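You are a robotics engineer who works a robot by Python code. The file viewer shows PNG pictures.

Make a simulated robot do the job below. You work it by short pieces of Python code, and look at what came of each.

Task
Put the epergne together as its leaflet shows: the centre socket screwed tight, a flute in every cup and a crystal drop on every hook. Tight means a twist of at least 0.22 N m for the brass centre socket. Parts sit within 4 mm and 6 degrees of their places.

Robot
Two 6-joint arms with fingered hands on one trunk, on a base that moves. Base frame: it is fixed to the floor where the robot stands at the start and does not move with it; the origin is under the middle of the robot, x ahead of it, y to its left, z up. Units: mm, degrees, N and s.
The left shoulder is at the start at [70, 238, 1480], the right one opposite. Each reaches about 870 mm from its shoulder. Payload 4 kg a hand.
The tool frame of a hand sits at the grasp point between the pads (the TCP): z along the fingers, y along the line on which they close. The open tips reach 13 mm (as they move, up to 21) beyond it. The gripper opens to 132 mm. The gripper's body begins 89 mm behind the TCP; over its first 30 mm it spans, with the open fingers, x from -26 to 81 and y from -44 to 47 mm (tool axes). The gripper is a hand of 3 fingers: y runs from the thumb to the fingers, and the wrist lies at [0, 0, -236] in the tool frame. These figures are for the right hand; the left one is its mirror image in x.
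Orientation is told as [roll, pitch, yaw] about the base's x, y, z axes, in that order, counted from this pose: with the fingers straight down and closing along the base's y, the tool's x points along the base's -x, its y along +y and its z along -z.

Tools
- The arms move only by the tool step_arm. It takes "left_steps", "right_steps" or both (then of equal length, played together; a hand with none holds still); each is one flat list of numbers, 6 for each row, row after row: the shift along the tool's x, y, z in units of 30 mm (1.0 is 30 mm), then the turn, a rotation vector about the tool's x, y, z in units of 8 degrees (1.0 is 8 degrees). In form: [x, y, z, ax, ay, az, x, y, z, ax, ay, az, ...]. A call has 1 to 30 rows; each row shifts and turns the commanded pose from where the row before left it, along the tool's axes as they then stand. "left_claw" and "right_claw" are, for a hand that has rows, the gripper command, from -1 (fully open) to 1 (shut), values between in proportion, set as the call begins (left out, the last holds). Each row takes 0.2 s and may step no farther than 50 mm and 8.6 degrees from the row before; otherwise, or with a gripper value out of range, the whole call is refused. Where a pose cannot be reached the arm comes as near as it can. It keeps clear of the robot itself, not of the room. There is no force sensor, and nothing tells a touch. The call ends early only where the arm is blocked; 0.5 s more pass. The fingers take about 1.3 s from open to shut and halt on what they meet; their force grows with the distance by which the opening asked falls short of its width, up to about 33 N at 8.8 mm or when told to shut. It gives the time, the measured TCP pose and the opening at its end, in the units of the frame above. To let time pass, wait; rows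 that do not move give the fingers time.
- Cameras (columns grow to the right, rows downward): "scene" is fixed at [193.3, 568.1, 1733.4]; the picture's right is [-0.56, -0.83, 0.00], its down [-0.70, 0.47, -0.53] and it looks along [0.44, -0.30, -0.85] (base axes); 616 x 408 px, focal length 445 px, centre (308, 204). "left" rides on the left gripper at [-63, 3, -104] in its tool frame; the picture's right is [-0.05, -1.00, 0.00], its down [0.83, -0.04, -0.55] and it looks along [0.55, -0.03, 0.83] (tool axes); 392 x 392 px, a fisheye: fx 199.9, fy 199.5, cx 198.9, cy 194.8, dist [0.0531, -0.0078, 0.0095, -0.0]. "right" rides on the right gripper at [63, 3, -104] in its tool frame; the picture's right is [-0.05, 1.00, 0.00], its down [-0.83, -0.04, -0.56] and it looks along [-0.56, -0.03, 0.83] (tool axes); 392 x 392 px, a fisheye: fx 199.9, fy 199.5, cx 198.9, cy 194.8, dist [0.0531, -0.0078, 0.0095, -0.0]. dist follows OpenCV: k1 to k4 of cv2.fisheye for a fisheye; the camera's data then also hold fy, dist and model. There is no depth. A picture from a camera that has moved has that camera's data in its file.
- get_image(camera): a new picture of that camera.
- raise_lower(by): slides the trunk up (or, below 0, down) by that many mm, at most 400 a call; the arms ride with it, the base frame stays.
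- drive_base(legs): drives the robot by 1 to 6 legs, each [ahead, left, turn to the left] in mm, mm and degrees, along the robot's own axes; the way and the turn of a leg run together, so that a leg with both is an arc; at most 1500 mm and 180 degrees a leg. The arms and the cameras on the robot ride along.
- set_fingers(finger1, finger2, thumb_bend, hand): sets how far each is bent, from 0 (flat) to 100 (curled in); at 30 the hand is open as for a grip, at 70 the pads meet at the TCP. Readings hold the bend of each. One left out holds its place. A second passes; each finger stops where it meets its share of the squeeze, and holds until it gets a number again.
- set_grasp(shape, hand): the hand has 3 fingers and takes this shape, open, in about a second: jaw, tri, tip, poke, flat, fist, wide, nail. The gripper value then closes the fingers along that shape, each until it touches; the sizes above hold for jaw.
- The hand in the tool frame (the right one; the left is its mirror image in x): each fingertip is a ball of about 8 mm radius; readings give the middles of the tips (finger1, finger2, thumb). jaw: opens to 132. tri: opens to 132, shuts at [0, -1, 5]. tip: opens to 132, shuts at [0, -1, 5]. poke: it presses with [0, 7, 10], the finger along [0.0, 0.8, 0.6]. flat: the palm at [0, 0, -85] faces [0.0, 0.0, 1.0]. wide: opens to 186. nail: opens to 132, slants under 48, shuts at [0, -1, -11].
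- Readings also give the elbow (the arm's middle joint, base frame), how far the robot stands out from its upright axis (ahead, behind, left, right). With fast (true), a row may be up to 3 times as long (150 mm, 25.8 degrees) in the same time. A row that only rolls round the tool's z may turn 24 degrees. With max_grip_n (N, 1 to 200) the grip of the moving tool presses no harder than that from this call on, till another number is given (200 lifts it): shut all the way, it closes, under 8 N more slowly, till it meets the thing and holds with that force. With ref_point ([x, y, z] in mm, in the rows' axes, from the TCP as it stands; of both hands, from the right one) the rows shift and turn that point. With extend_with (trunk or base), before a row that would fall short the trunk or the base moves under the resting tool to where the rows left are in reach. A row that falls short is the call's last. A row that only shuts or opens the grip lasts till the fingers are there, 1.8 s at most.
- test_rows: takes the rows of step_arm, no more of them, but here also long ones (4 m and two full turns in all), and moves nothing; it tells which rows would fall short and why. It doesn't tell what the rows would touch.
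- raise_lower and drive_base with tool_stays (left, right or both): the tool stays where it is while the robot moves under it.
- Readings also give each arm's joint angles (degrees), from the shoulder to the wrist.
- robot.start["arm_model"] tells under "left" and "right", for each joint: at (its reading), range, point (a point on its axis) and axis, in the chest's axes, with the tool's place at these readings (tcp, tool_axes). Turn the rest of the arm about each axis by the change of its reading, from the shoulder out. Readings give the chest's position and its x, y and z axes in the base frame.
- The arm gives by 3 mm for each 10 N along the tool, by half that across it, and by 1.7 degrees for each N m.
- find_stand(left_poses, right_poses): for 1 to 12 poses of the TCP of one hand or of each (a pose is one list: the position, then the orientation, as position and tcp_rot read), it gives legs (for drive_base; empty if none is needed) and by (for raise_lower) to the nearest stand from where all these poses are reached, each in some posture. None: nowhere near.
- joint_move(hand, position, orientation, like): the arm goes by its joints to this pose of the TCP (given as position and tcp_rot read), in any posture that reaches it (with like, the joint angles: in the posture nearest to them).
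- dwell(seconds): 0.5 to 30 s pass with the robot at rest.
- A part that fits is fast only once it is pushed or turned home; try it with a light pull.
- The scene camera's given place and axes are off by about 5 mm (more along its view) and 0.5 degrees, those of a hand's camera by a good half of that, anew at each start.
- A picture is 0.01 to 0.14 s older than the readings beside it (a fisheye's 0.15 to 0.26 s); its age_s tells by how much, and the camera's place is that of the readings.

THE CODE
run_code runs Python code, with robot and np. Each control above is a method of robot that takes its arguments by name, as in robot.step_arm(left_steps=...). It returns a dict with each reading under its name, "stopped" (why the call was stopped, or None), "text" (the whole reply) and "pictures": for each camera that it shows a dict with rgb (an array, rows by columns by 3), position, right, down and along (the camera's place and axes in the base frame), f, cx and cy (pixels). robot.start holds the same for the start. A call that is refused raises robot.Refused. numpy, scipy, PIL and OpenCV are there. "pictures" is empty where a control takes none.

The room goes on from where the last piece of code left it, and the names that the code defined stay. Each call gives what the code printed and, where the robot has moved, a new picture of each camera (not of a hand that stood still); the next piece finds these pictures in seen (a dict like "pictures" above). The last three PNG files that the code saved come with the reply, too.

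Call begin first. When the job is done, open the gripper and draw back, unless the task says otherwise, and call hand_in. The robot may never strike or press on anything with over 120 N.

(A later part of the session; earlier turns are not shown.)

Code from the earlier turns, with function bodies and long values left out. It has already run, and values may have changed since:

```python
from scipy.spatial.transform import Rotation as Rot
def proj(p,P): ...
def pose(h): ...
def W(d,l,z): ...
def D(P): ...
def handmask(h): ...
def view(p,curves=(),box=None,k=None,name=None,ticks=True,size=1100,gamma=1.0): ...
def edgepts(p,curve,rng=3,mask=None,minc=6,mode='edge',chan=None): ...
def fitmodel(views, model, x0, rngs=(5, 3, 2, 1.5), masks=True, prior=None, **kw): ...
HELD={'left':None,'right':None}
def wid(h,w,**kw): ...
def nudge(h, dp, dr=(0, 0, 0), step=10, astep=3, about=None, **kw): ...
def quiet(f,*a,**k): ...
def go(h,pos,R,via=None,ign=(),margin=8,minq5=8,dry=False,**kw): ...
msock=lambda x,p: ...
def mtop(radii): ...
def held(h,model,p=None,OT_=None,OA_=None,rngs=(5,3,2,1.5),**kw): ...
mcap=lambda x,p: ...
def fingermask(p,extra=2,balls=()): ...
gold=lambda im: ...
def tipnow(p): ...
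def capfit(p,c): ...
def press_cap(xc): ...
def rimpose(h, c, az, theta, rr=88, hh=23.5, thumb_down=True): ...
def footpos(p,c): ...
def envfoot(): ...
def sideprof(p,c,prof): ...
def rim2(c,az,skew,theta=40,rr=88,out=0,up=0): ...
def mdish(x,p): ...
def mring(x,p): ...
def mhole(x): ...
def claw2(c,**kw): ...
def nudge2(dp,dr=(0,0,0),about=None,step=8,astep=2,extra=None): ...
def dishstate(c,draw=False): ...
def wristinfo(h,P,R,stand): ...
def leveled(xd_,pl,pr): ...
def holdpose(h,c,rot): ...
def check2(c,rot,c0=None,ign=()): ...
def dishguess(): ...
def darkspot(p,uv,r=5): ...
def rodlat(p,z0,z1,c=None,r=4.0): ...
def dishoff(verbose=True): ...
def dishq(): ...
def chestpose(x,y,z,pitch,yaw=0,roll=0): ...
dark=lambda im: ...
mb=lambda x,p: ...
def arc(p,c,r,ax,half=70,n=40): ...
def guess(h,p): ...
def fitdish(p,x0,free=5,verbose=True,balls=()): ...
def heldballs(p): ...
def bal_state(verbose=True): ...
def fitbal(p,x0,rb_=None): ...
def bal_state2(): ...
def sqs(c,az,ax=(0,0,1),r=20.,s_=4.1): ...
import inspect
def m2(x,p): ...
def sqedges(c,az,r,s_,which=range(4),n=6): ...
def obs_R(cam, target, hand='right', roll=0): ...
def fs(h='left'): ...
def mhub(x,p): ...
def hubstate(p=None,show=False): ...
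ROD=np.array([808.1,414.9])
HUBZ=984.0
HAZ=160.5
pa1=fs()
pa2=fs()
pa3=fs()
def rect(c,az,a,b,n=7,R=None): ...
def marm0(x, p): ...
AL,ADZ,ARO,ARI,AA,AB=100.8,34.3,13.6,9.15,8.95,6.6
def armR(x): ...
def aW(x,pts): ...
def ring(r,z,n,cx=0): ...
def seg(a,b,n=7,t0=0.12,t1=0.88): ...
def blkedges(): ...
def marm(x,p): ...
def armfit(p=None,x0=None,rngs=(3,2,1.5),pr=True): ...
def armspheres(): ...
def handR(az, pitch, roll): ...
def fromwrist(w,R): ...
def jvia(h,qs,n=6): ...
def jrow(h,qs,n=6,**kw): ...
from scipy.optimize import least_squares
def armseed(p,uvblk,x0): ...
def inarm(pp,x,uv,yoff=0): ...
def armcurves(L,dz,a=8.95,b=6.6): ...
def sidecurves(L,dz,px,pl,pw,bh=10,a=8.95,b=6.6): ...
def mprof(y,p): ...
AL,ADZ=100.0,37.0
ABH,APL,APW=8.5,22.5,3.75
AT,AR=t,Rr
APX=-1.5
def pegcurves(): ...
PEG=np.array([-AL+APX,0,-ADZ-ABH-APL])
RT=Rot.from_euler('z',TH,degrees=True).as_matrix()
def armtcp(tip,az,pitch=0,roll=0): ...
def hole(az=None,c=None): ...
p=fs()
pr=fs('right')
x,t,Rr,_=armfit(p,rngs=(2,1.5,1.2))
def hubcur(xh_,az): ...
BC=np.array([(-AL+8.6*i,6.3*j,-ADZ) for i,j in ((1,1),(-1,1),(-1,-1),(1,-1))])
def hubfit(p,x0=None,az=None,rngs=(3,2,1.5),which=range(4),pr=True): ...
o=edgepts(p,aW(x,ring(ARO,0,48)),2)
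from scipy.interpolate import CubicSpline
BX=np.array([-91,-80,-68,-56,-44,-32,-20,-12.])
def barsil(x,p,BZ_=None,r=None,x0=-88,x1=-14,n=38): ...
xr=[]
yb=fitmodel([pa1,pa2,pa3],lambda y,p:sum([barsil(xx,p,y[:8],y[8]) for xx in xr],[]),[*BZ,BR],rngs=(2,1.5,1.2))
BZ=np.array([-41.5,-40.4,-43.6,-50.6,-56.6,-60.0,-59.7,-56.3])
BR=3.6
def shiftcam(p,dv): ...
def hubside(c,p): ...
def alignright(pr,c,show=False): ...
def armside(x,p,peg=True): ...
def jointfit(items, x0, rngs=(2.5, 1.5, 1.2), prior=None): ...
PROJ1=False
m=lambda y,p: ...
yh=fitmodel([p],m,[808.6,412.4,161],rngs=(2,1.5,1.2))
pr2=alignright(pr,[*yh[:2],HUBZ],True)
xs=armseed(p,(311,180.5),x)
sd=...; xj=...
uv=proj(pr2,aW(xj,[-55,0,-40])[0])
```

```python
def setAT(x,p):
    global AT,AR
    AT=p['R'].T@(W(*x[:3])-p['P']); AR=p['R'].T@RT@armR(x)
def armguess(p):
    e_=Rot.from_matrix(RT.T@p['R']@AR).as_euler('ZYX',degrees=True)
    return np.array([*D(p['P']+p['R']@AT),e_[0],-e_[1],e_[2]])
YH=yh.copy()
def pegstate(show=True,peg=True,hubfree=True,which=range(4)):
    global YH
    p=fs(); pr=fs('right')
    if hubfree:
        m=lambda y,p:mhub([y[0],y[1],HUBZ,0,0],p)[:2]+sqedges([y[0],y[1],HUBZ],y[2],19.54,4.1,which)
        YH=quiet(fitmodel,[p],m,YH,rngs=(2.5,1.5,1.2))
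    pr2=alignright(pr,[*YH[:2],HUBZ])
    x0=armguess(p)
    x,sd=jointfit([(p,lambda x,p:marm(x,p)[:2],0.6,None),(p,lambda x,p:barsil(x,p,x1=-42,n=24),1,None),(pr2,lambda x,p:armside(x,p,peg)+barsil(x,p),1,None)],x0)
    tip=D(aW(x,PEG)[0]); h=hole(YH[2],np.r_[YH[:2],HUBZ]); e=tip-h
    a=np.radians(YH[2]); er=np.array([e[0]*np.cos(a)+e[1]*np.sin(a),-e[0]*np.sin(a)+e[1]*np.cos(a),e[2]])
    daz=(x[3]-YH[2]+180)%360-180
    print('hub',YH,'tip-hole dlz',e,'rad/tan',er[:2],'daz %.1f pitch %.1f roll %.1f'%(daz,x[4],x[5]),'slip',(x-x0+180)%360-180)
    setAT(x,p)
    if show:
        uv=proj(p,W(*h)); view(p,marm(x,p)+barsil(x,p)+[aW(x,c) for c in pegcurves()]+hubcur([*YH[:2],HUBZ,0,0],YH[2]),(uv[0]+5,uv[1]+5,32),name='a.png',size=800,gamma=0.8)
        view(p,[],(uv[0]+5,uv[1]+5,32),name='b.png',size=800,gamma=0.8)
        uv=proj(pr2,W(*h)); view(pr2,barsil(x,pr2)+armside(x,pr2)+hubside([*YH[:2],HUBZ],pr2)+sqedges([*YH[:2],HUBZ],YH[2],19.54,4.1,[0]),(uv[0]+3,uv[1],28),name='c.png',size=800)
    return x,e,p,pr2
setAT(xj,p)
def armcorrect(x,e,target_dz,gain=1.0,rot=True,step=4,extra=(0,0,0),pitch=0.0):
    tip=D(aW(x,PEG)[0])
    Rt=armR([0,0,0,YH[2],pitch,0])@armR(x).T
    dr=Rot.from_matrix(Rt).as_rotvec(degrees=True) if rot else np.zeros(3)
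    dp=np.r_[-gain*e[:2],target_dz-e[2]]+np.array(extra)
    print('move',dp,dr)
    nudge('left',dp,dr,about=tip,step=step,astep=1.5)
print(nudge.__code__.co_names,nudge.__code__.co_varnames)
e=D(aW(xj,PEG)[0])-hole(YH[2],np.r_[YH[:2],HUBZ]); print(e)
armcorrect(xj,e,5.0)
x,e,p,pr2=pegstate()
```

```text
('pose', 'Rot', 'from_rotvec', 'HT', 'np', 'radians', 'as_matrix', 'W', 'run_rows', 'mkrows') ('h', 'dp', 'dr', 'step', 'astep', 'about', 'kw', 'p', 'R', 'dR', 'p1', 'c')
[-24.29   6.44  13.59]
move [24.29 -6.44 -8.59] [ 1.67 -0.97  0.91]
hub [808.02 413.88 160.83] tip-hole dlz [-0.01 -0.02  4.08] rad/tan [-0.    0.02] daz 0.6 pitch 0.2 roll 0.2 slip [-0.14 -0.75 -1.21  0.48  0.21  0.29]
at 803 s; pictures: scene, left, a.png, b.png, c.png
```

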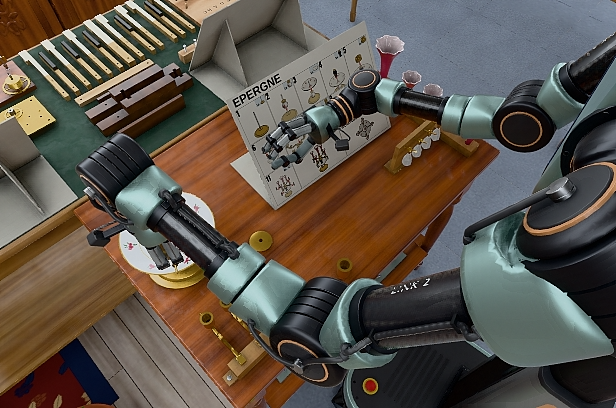

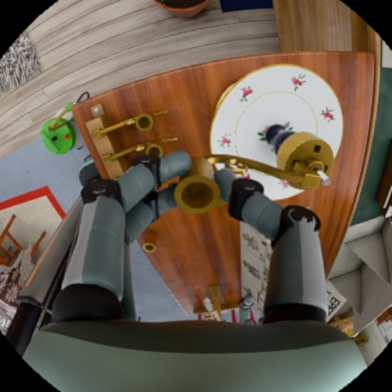

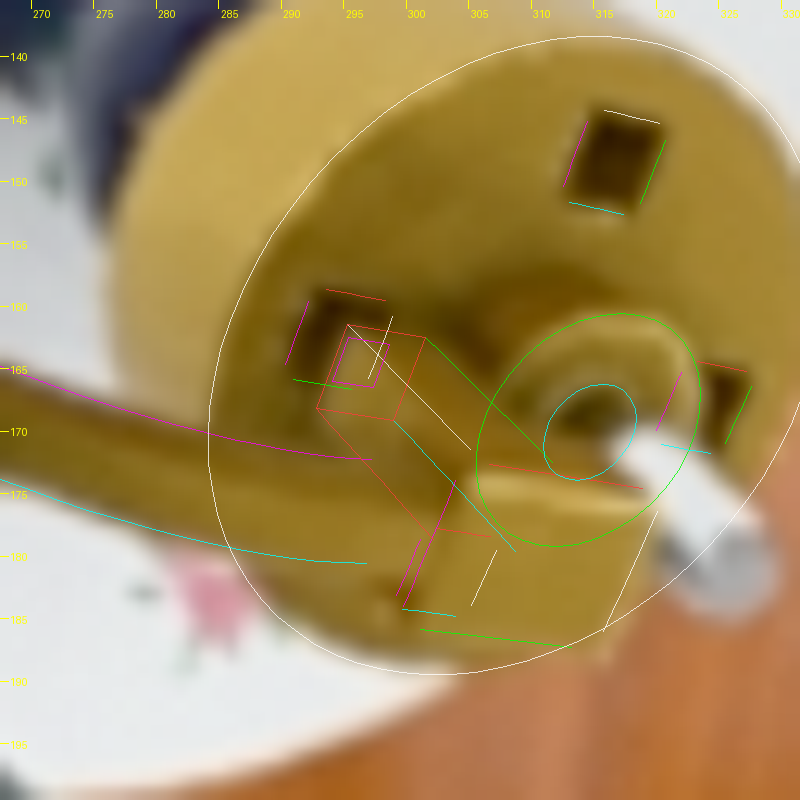

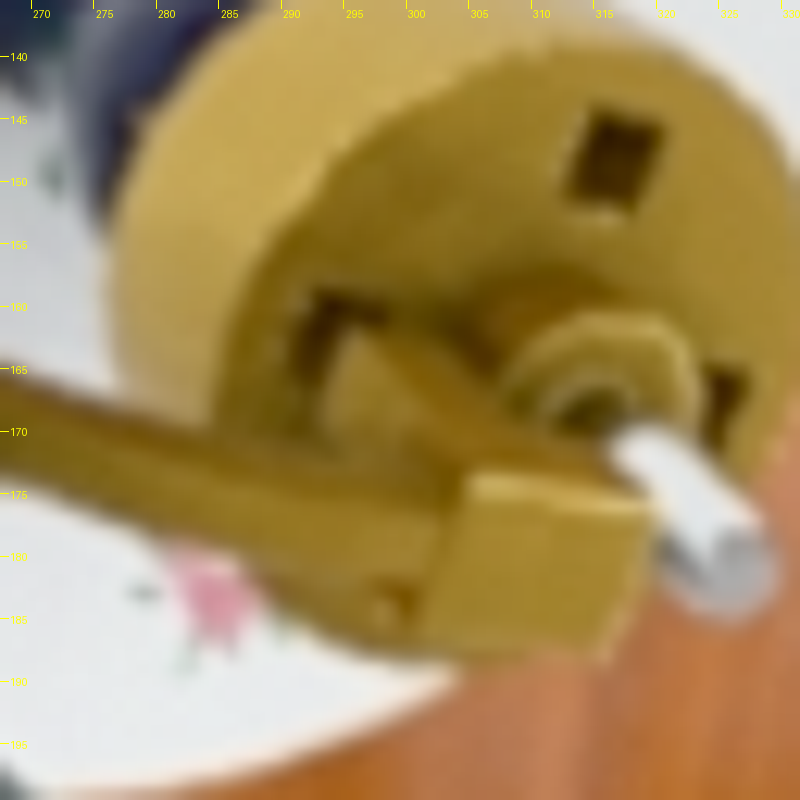

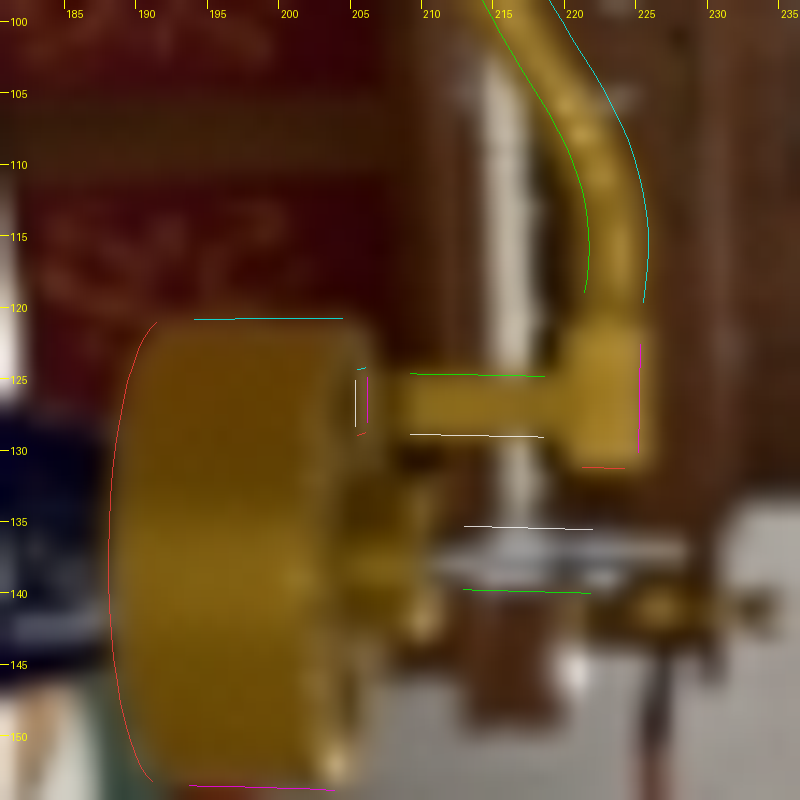

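```python
nudge('left',(0,0,-3),step=1.5)
x,e,p,pr2=pegstate(show=False)
nudge('left',(-0.7*e[0],-0.7*e[1],-4),step=1.5)
x,e,p,pr2=pegstate()
```

```text
hub [808.31 413.93 160.94] tip-hole dlz [0.64 0.57 2.65] rad/tan [-0.41 -0.75] daz 0.8 pitch -0.4 roll 0.3 slip [-0.02  0.16  0.3   0.22 -0.62  0.11]
hub [808.92 412.43 160.65] tip-hole dlz [ 0.09  0.32 -1.  ] rad/tan [ 0.02 -0.33] daz 1.1 pitch -0.6 roll 0.3 slip [-0.   -0.19 -0.25  0.11 -0.19 -0.08]
at 807 s; pictures: scene, left, a.png, b.png, c.png
```

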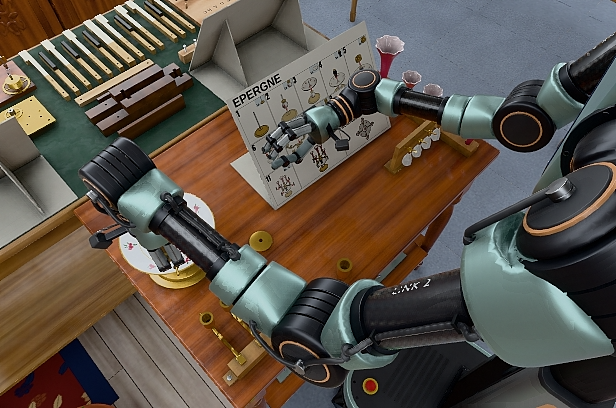

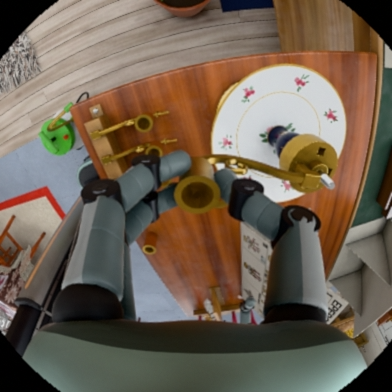

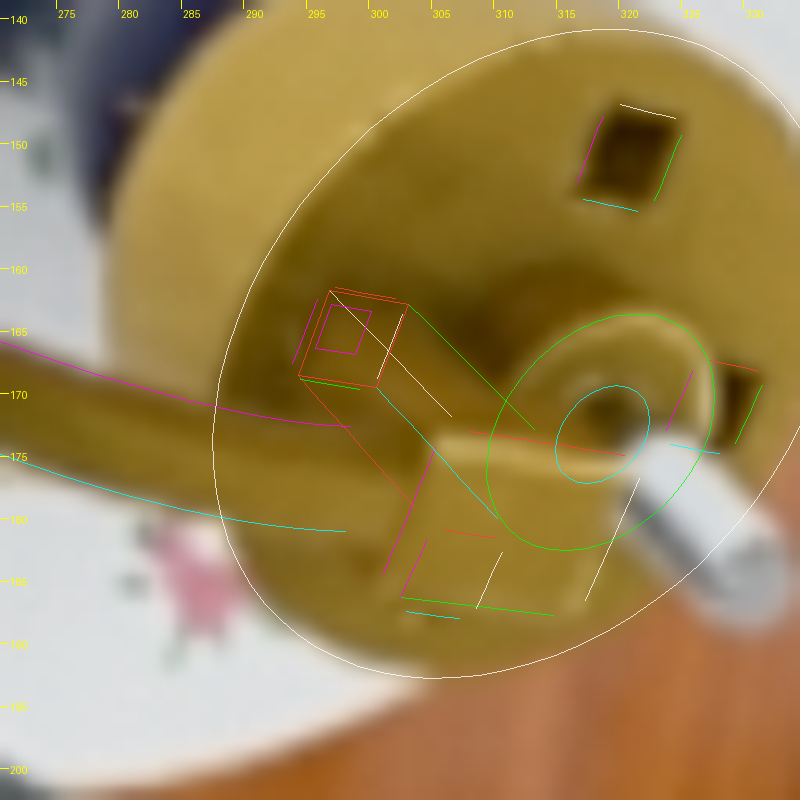

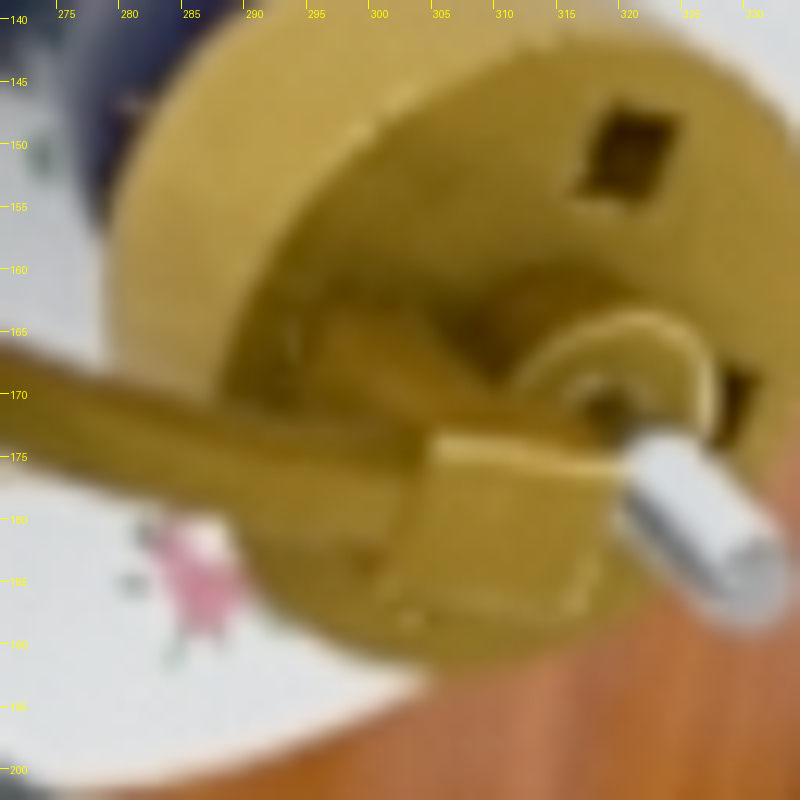

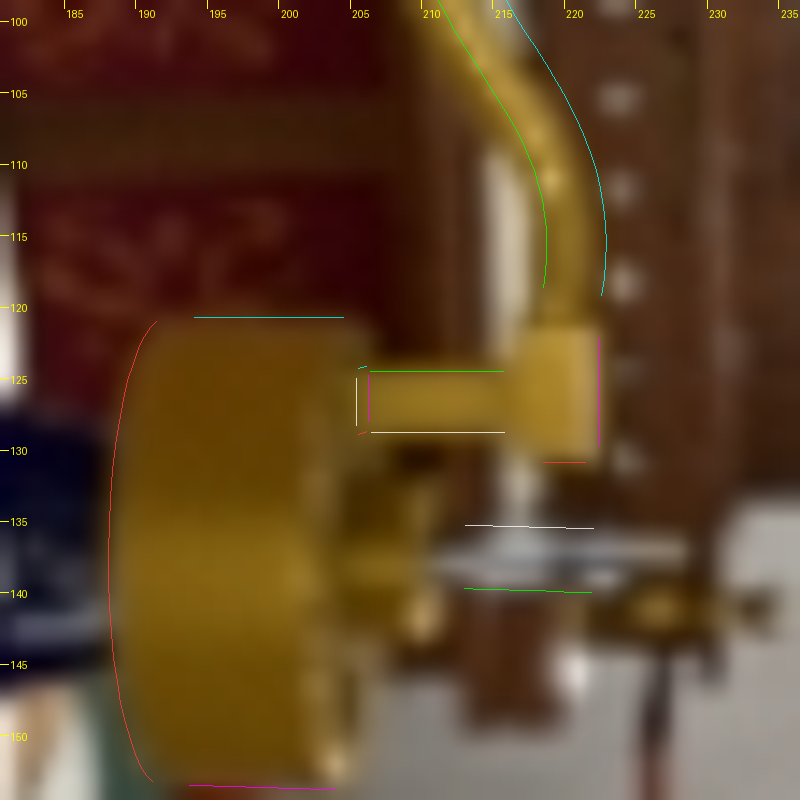

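```python
for i in range(6):
    z0=e[2]
    dz=min(4,e[2]+22.5+0.5)
    if dz<0.8: break
    nudge('left',(0,0,-dz),step=1.5)
    x,e,p,pr2=pegstate(show=False,which=[1,2,3])
    if x[4]<-2.5 or e[2]>z0-0.35*dz: print('resists'); break
x,e,p,pr2=pegstate(which=[1,2,3])
```

```text
hub [808.26 413.4  161.68] tip-hole dlz [ 0.46  0.45 -5.73] rad/tan [-0.29 -0.57] daz 0.0 pitch -0.5 roll 0.3 slip [ 0.03  0.2   0.35 -0.08  0.1   0.03]
hub [809.05 412.8  161.49] tip-hole dlz [ 0.71  0.39 -9.13] rad/tan [-0.55 -0.6 ] daz 0.4 pitch -0.9 roll 0.3 slip [-0.14 -0.07 -0.11  0.18 -0.36  0.02]
hub [809.58 413.02 162.27] tip-hole dlz [ 2.1   0.91 -9.25] rad/tan [-1.72 -1.51] daz 0.3 pitch -2.7 roll 1.0 slip [-0.26 -0.13 -0.28  0.66 -1.8   0.68]
resists
hub [809.1  413.24 162.38] tip-hole dlz [ 3.79  0.56 -8.93] rad/tan [-3.45 -1.68] daz 0.7 pitch -3.6 roll 0.9 slip [ 0.12 -0.81 -1.16  0.51 -0.9  -0.08]
at 814 s; pictures: scene, left, a.png, b.png, c.png
```

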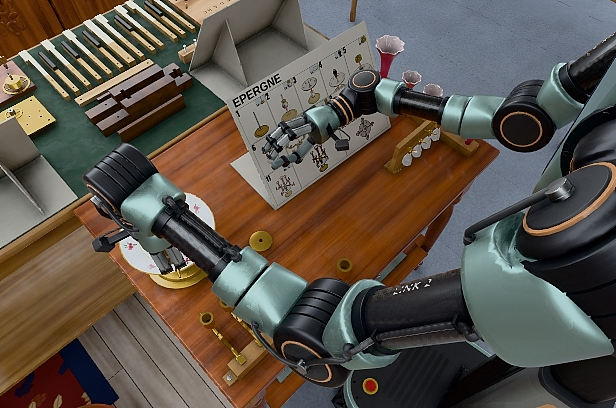

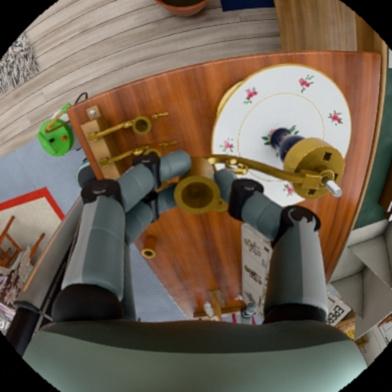

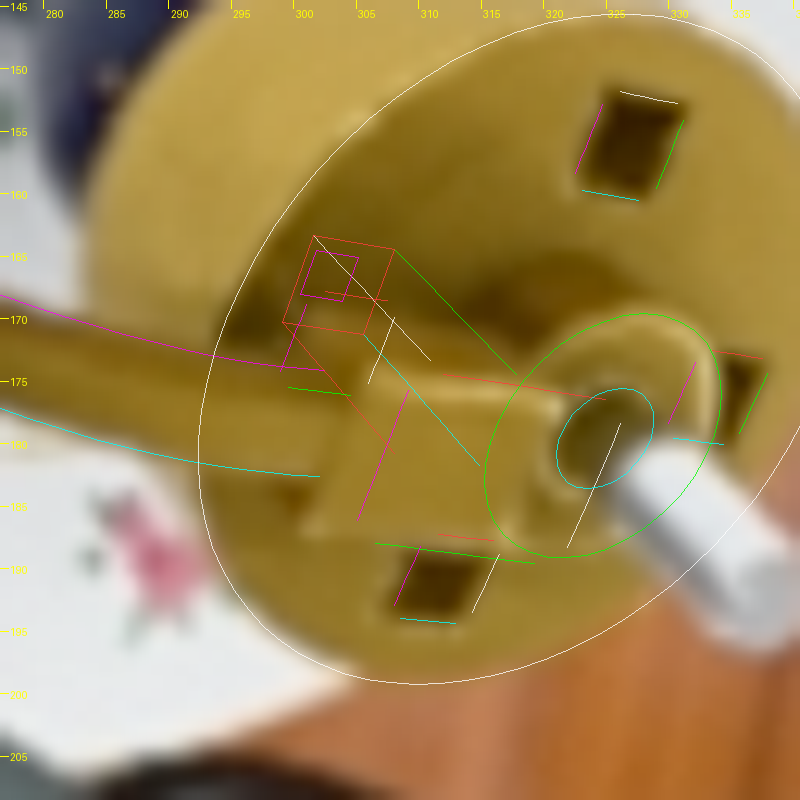

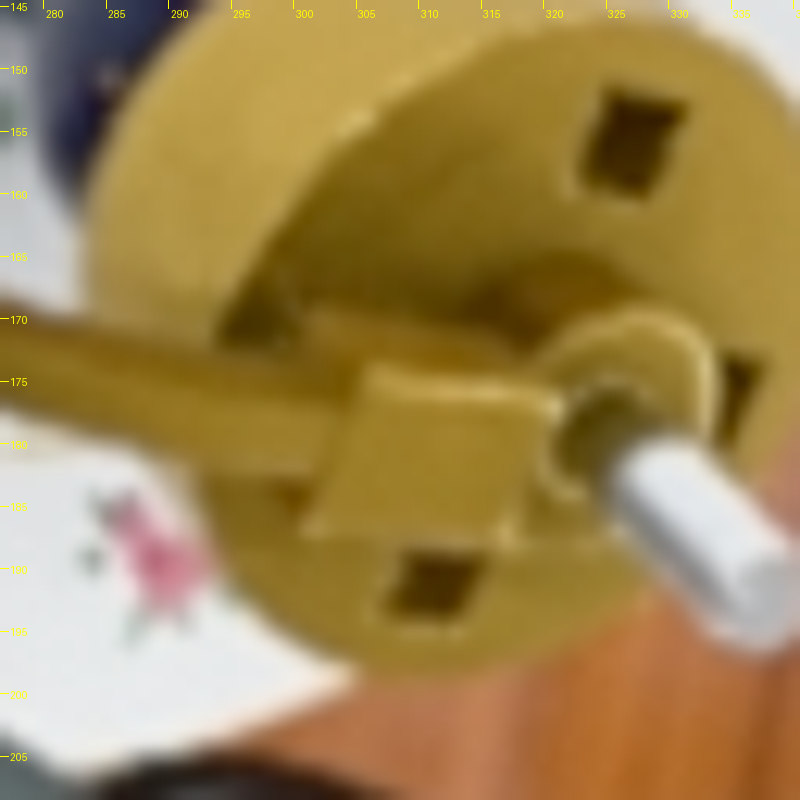

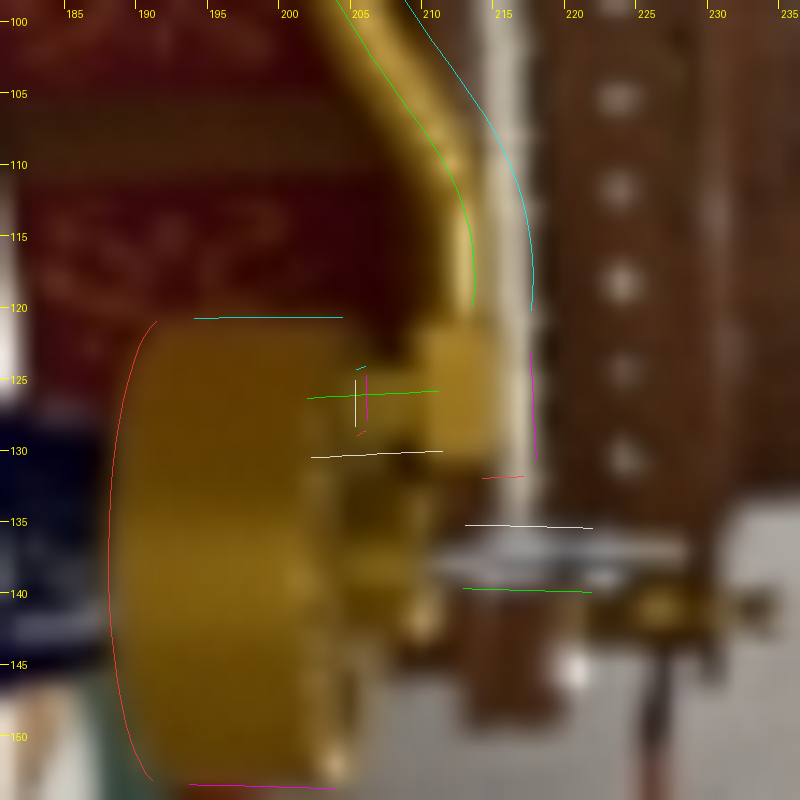

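```python
print(gold(p['rgb']).shape if callable(gold) else gold)
def jointfit(items,x0,rngs=(2.5,1.5,1.2),prior=None):
    x=np.array(x0,float)
    for rng in rngs:
        ob=[[edgepts(pp,c,rng,chan=ch) for c in m(x,pp)] for pp,m,w,ch in items]
        def res(y):
            r=[]
            for (pp,m,w,ch),o in zip(items,ob):
                for c,(e,n,ok) in zip(m(y,pp),o):
                    d_=((proj(pp,c)-e)*n).sum(1)[ok]
                    r.append(w*np.sign(d_)*np.sqrt(0.25*np.log1p((d_/0.5)**2)))
            if prior is not None: r.append(prior(y))
            return np.concatenate(r)
        s=least_squares(res,x); x=s.x
    return x,np.sqrt(np.diag(np.linalg.pinv(s.jac.T@s.jac)))*0.4
from PIL import Image
g=gold(pr2['rgb'].astype(float)); g=np.squeeze(g)
Image.fromarray(np.uint8(np.clip((g[30:170,170:270]-g.min())/(g.max()-g.min())*255,0,255))).resize((700,980),Image.BICUBIC).save('g.png')
print(pr2['rgb'][126,212],pr2['rgb'][115,213],pr2['rgb'][115,216],pr2['rgb'][110,222],pr2['rgb'][105,200],pr2['rgb'][102,206])
```

```text
(392, 392)
[155 118  32] [209 186 116] [184 170 143] [70 40 19] [54 14  8] [143 109  33]
at 814 s; pictures: g.png
```

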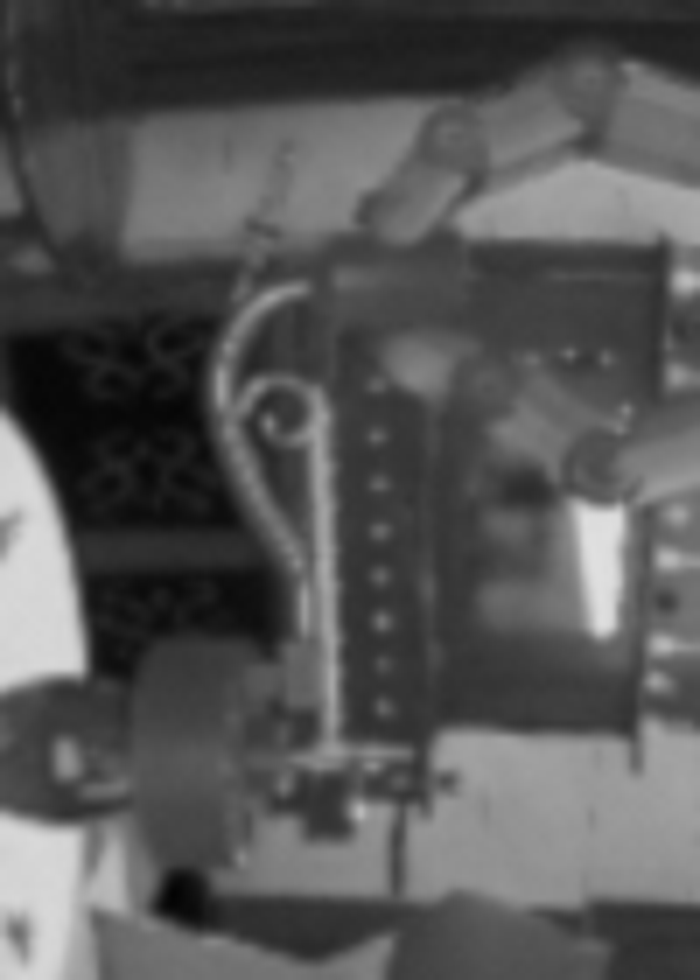

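```python
yel=lambda im: (np.asarray(im,float)[...,1]-np.asarray(im,float)[...,2])*1.5
def pegstate(show=True,peg=True,hubfree=True,which=range(4),seed=None):
    global YH
    p=fs(); pr=fs('right')
    if hubfree:
        m=lambda y,p:mhub([y[0],y[1],HUBZ,0,0],p)[:2]+sqedges([y[0],y[1],HUBZ],y[2],19.54,4.1,which)
        YH=quiet(fitmodel,[p],m,YH,rngs=(2.5,1.5,1.2))
    pr2=alignright(pr,[*YH[:2],HUBZ])
    x0=armguess(p)
    if seed is not None: x0=armseed(p,seed,x0)
    x,sd=jointfit([(p,lambda x,p:marm(x,p)[:2],0.6,None),(p,lambda x,p:barsil(x,p,x1=-42,n=24),1,None),(pr2,lambda x,p:armside(x,p,peg)+barsil(x,p),1,yel)],x0)
    tip=D(aW(x,PEG)[0]); h=hole(YH[2],np.r_[YH[:2],HUBZ]); e=tip-h
    a=np.radians(YH[2]); er=np.array([e[0]*np.cos(a)+e[1]*np.sin(a),-e[0]*np.sin(a)+e[1]*np.cos(a),e[2]])
    daz=(x[3]-YH[2]+180)%360-180
    print('hub',YH,'tip-hole dlz',e,'rad/tan',er[:2],'daz %.1f pitch %.1f roll %.1f'%(daz,x[4],x[5]),'slip',((x-x0+180)%360-180).round(1),'tcp z %.1f'%D(p['P'])[2])
    setAT(x,p)
    if show:
        uv=proj(p,W(*h)); view(p,marm(x,p)+barsil(x,p)+[aW(x,c) for c in pegcurves()]+hubcur([*YH[:2],HUBZ,0,0],YH[2]),(uv[0]+5,uv[1]+5,32),name='a.png',size=700,gamma=0.8)
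        view(p,[],(uv[0]+5,uv[1]+5,32),name='b.png',size=700,gamma=0.8)
        uv=proj(pr2,W(*h)); view(pr2,barsil(x,pr2)+armside(x,pr2)+hubside([*YH[:2],HUBZ],pr2)+sqedges([*YH[:2],HUBZ],YH[2],19.54,4.1,[0]),(uv[0]+3,uv[1]-5,28),name='c.png',size=700)
    return x,e,p,pr2
x,e,p,pr2=pegstate(show=False,peg=False,which=[1,2,3],seed=(311.3,181.3))
for i in range(3):
    z0=e[2]
    dz=min(4,e[2]+22.5+0.8)
    if dz<0.8: break
    nudge('left',(0,0,-dz),step=1.5)
    x,e,p,pr2=pegstate(show=False,peg=False,which=[1,2,3])
    if x[4]<-2.5 or e[2]>z0-0.35*dz: print('resists'); break
x,e,p,pr2=pegstate(peg=False,which=[1,2,3])
```

```text
hub [808.99 413.26 162.17] tip-hole dlz [  0.03   0.01 -15.02] rad/tan [-0.03 -0.02] daz -0.5 pitch -0.3 roll -0.0 slip [ 0.1 -0.2 -0.3 -0.4  0.7 -1. ] tcp z 1026.9
hub [807.49 413.83 161.85] tip-hole dlz [  0.27  -0.53 -15.61] rad/tan [-0.42  0.41] daz -0.5 pitch -1.9 roll -0.2 slip [-0.8  1.   1.6 -0.4 -1.5 -0.1] tcp z 1021.9
resists
hub [807.57 413.83 162.12] tip-hole dlz [  0.44  -0.33 -15.41] rad/tan [-0.52  0.18] daz -0.6 pitch -2.0 roll -0.0 slip [-0.   0.   0.   0.2 -0.1  0.1] tcp z 1021.9
at 818 s; pictures: scene, left, a.png, b.png, c.png
```

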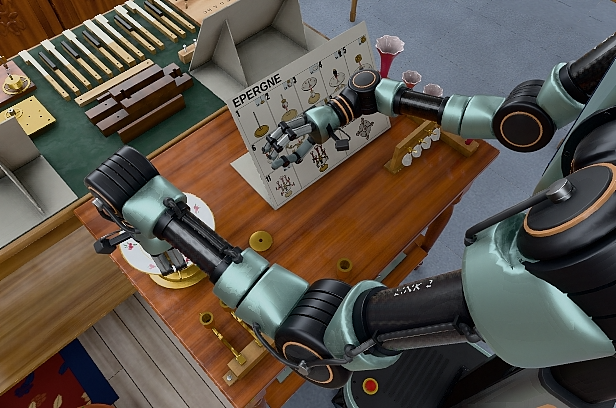

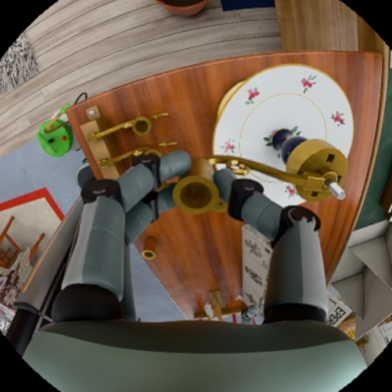

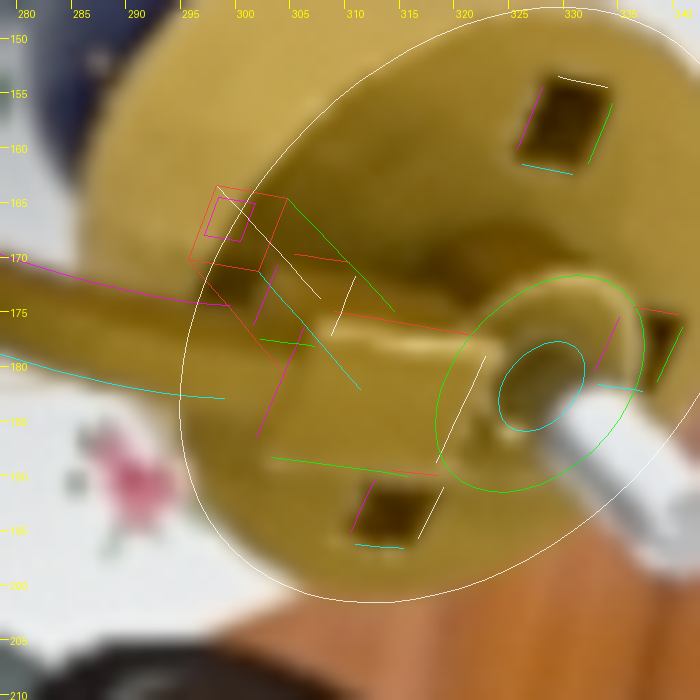

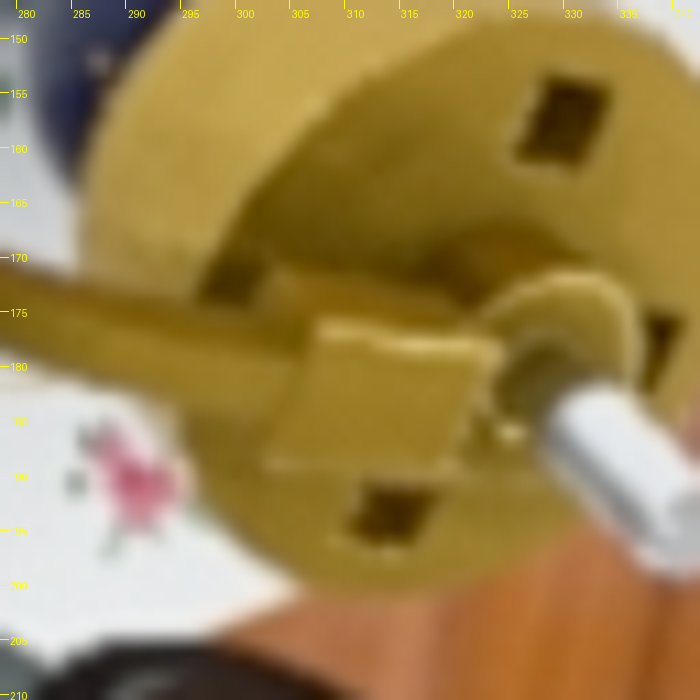

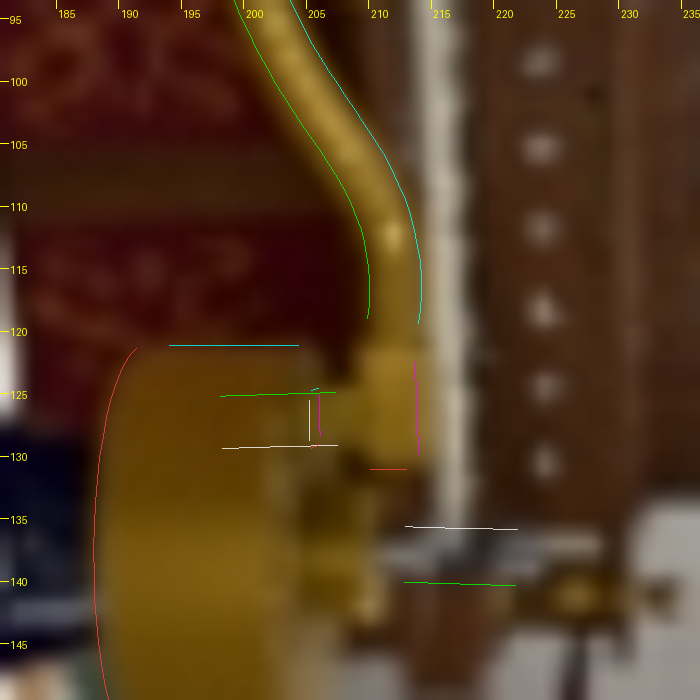

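```python
def pitchaxis(): 
    a=np.radians(YH[2]); return np.array([np.sin(a),-np.cos(a),0])   # + raises the cup end
piv=D(aW(x,[-AL+APX,0,-ADZ-ABH-12])[0])
nudge('left',(0,0,0),pitchaxis()*2.8,about=piv,step=1.5,astep=0.7)
x,e,p,pr2=pegstate(show=False,peg=False,which=[1,2,3])
nudge('left',(0,0,-2),step=1)
x,e,p,pr2=pegstate(show=True,peg=False,which=[1,2,3])
```

```text
hub [809.02 414.39 161.92] tip-hole dlz [ -0.44   0.02 -17.6 ] rad/tan [0.42 0.12] daz -0.4 pitch 1.7 roll -0.4 slip [ 0.4 -0.9 -1.  -0.   1.  -0.4] tcp z 1027.1
hub [808.8  412.79 162.09] tip-hole dlz [ -0.49   0.02 -18.83] rad/tan [0.47 0.14] daz -0.4 pitch 1.1 roll -1.0 slip [ 0.  -0.9 -1.1  0.2 -0.6 -0.6] tcp z 1026.1
at 821 s; pictures: scene, a.png, b.png, c.png
```

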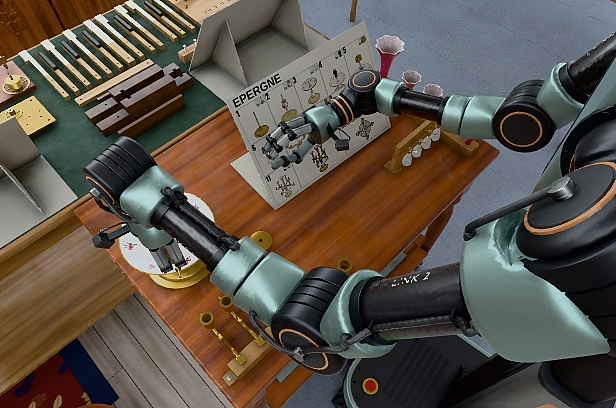

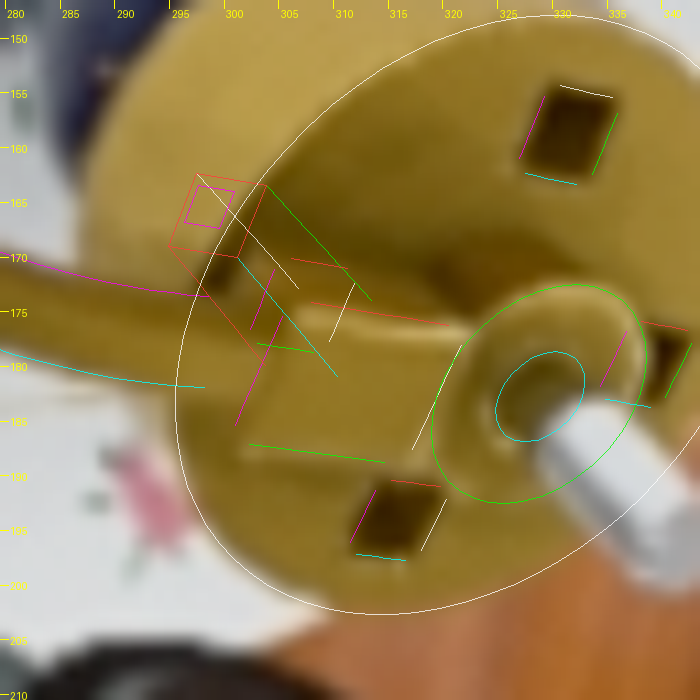

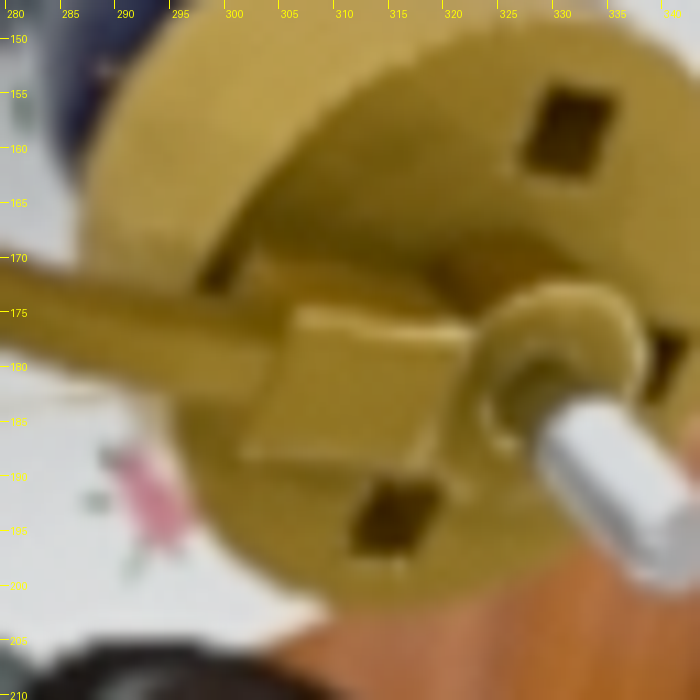

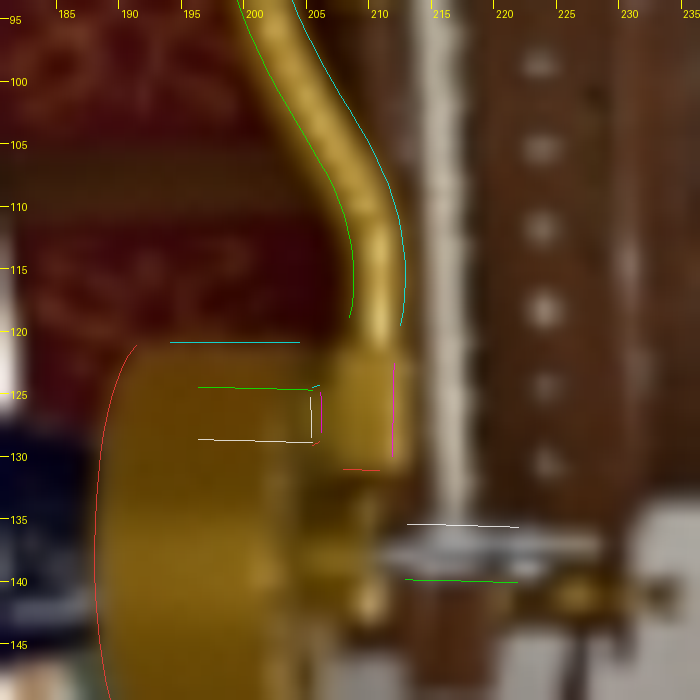

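```python
for i in range(4):
    z0=e[2]
    nudge('left',(0,0,-1.6),step=1)
    x,e,p,pr2=pegstate(show=False,peg=False,which=[1,2,3])
    if x[4]<-1.2: break
x,e,p,pr2=pegstate(show=True,peg=False,which=[1,2,3])
```

```text
hub [808.56 413.24 162.27] tip-hole dlz [ -0.33  -0.1  -20.33] rad/tan [0.29 0.2 ] daz -0.5 pitch 1.3 roll -0.4 slip [0.  0.7 1.  0.1 0.3 0.6] tcp z 1024.0
hub [809.44 414.02 162.38] tip-hole dlz [  0.27  -0.05 -21.69] rad/tan [-0.27 -0.04] daz -0.2 pitch 1.1 roll -0.1 slip [ 0.   0.2  0.3  0.3 -0.3  0.3] tcp z 1022.0
hub [809.3  412.95 162.78] tip-hole dlz [  0.24   0.15 -23.13] rad/tan [-0.19 -0.21] daz -0.7 pitch 1.1 roll -0.4 slip [-0.1 -0.3 -0.4 -0.1 -0.  -0.3] tcp z 1020.8
hub [809.12 413.47 162.44] tip-hole dlz [  0.9    0.02 -22.69] rad/tan [-0.85 -0.29] daz 0.1 pitch -0.2 roll -0.1 slip [-0.4 -0.1 -0.2  0.5 -1.3  0.3] tcp z 1019.3
hub [809.31 413.44 162.55] tip-hole dlz [  0.86   0.08 -22.68] rad/tan [-0.8  -0.33] daz -0.0 pitch -0.2 roll -0.2 slip [ 0.   0.1  0.1 -0.   0.1 -0.1] tcp z 1019.3
at 829 s; pictures: scene, left, a.png, b.png, c.png
```

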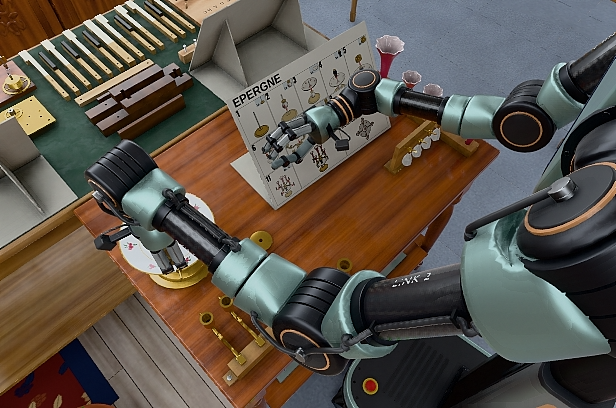

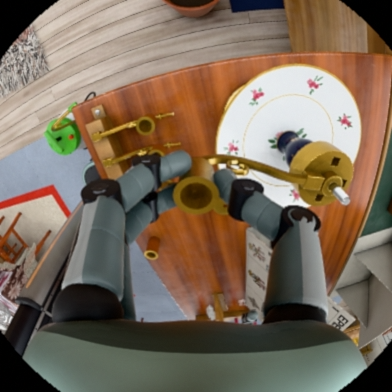

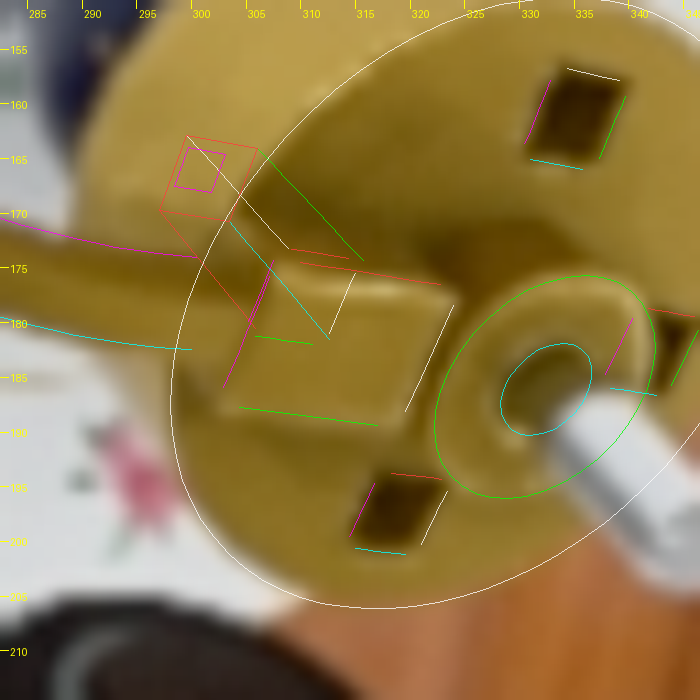

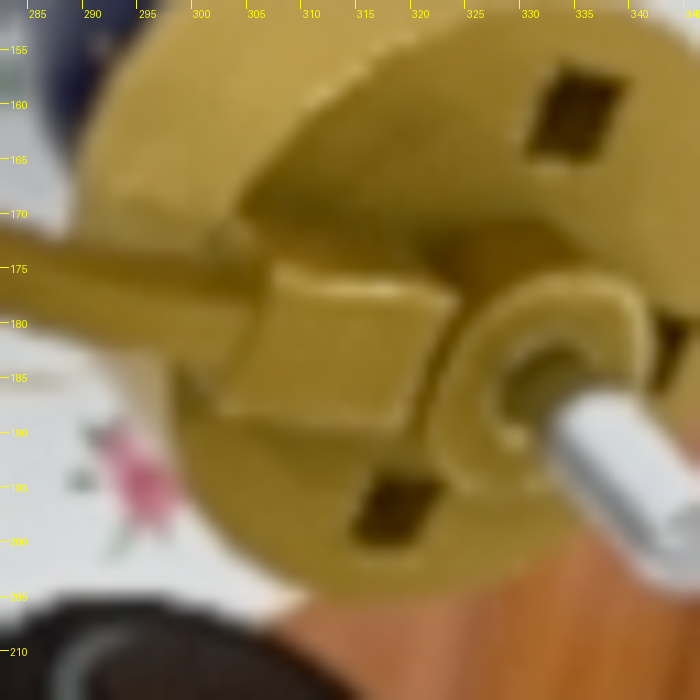

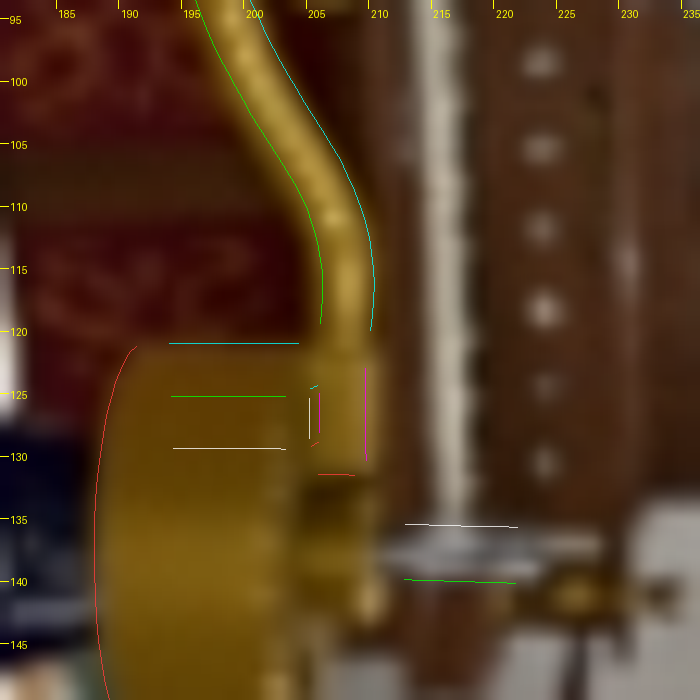

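```python
def armpts(x):
    cs=CubicSpline(BX,BZ); xs_=np.arange(-91,-11,3.); 
    loc=[np.c_[xs_,0*xs_,cs(xs_)+dz] for dz in (-3.6,3.6)]+[np.c_[xs_,0*xs_+dy,cs(xs_)] for dy in (-3.6,3.6)]
    loc+=[ring(11.2,z,18) for z in np.arange(-34,-1,4)]+[ring(13.6,0,24),ring(6,-38,10)]
    loc+=[seg((-3,0,-57),(36,0,-41.5),14,0,1),seg((0,0,-38),(-12,0,-56),6,0,1)]
    a=np.linspace(0,2*np.pi,16); loc.append(np.c_[-31+10*np.cos(a),0*a,-46+10*np.sin(a)])
    loc.append(np.array([(-AL+i,j,-ADZ) for i in (-9,-3,3,9) for j in (-6.5,0,6.5)]))
    return np.array(x[:3])+np.vstack(loc)@armR(x).T
RC=19.54+AL-APX
def mounted(az,c=None): 
    c=ROD if c is None else c
    return np.array([c[0]+RC*np.cos(np.radians(az)),c[1]+RC*np.sin(np.radians(az)),HUBZ+ABH+ADZ,az,0,0])
print(RC,mounted(162.5),x)
HELD['left']=None
nudge('left',(0,0,0.8),step=1)
wid('left',46)
p=fs(); pr=fs('right')
P0,R0=pose('left'); print(D(P0))
x1,_=jointfit([(p,lambda x,p:marm(x,p)[:2],1,None),(p,lambda x,p:barsil(x,p,x1=-42,n=24),1,None)],x); print(x1)
view(p,marm(x1,p)+barsil(x1,p),(260,175,100),name='a.png',size=1000)
uv=proj(pr,aW(x1,[-55,0,-30])[0]); view(pr,marm(x1,p),(uv[0],uv[1],70),name='b.png',size=900)
```

```text
121.03999999999999 [ 692.66  451.3  1029.5   162.5     0.      0.  ] [ 694.49  449.72 1029.05  162.52   -0.15   -0.18]
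[ 697.5   452.62 1019.8 ]
[ 695.06  450.27 1031.29  160.95    1.51   -1.66]
at 832 s; pictures: scene, left, a.png, b.png
```

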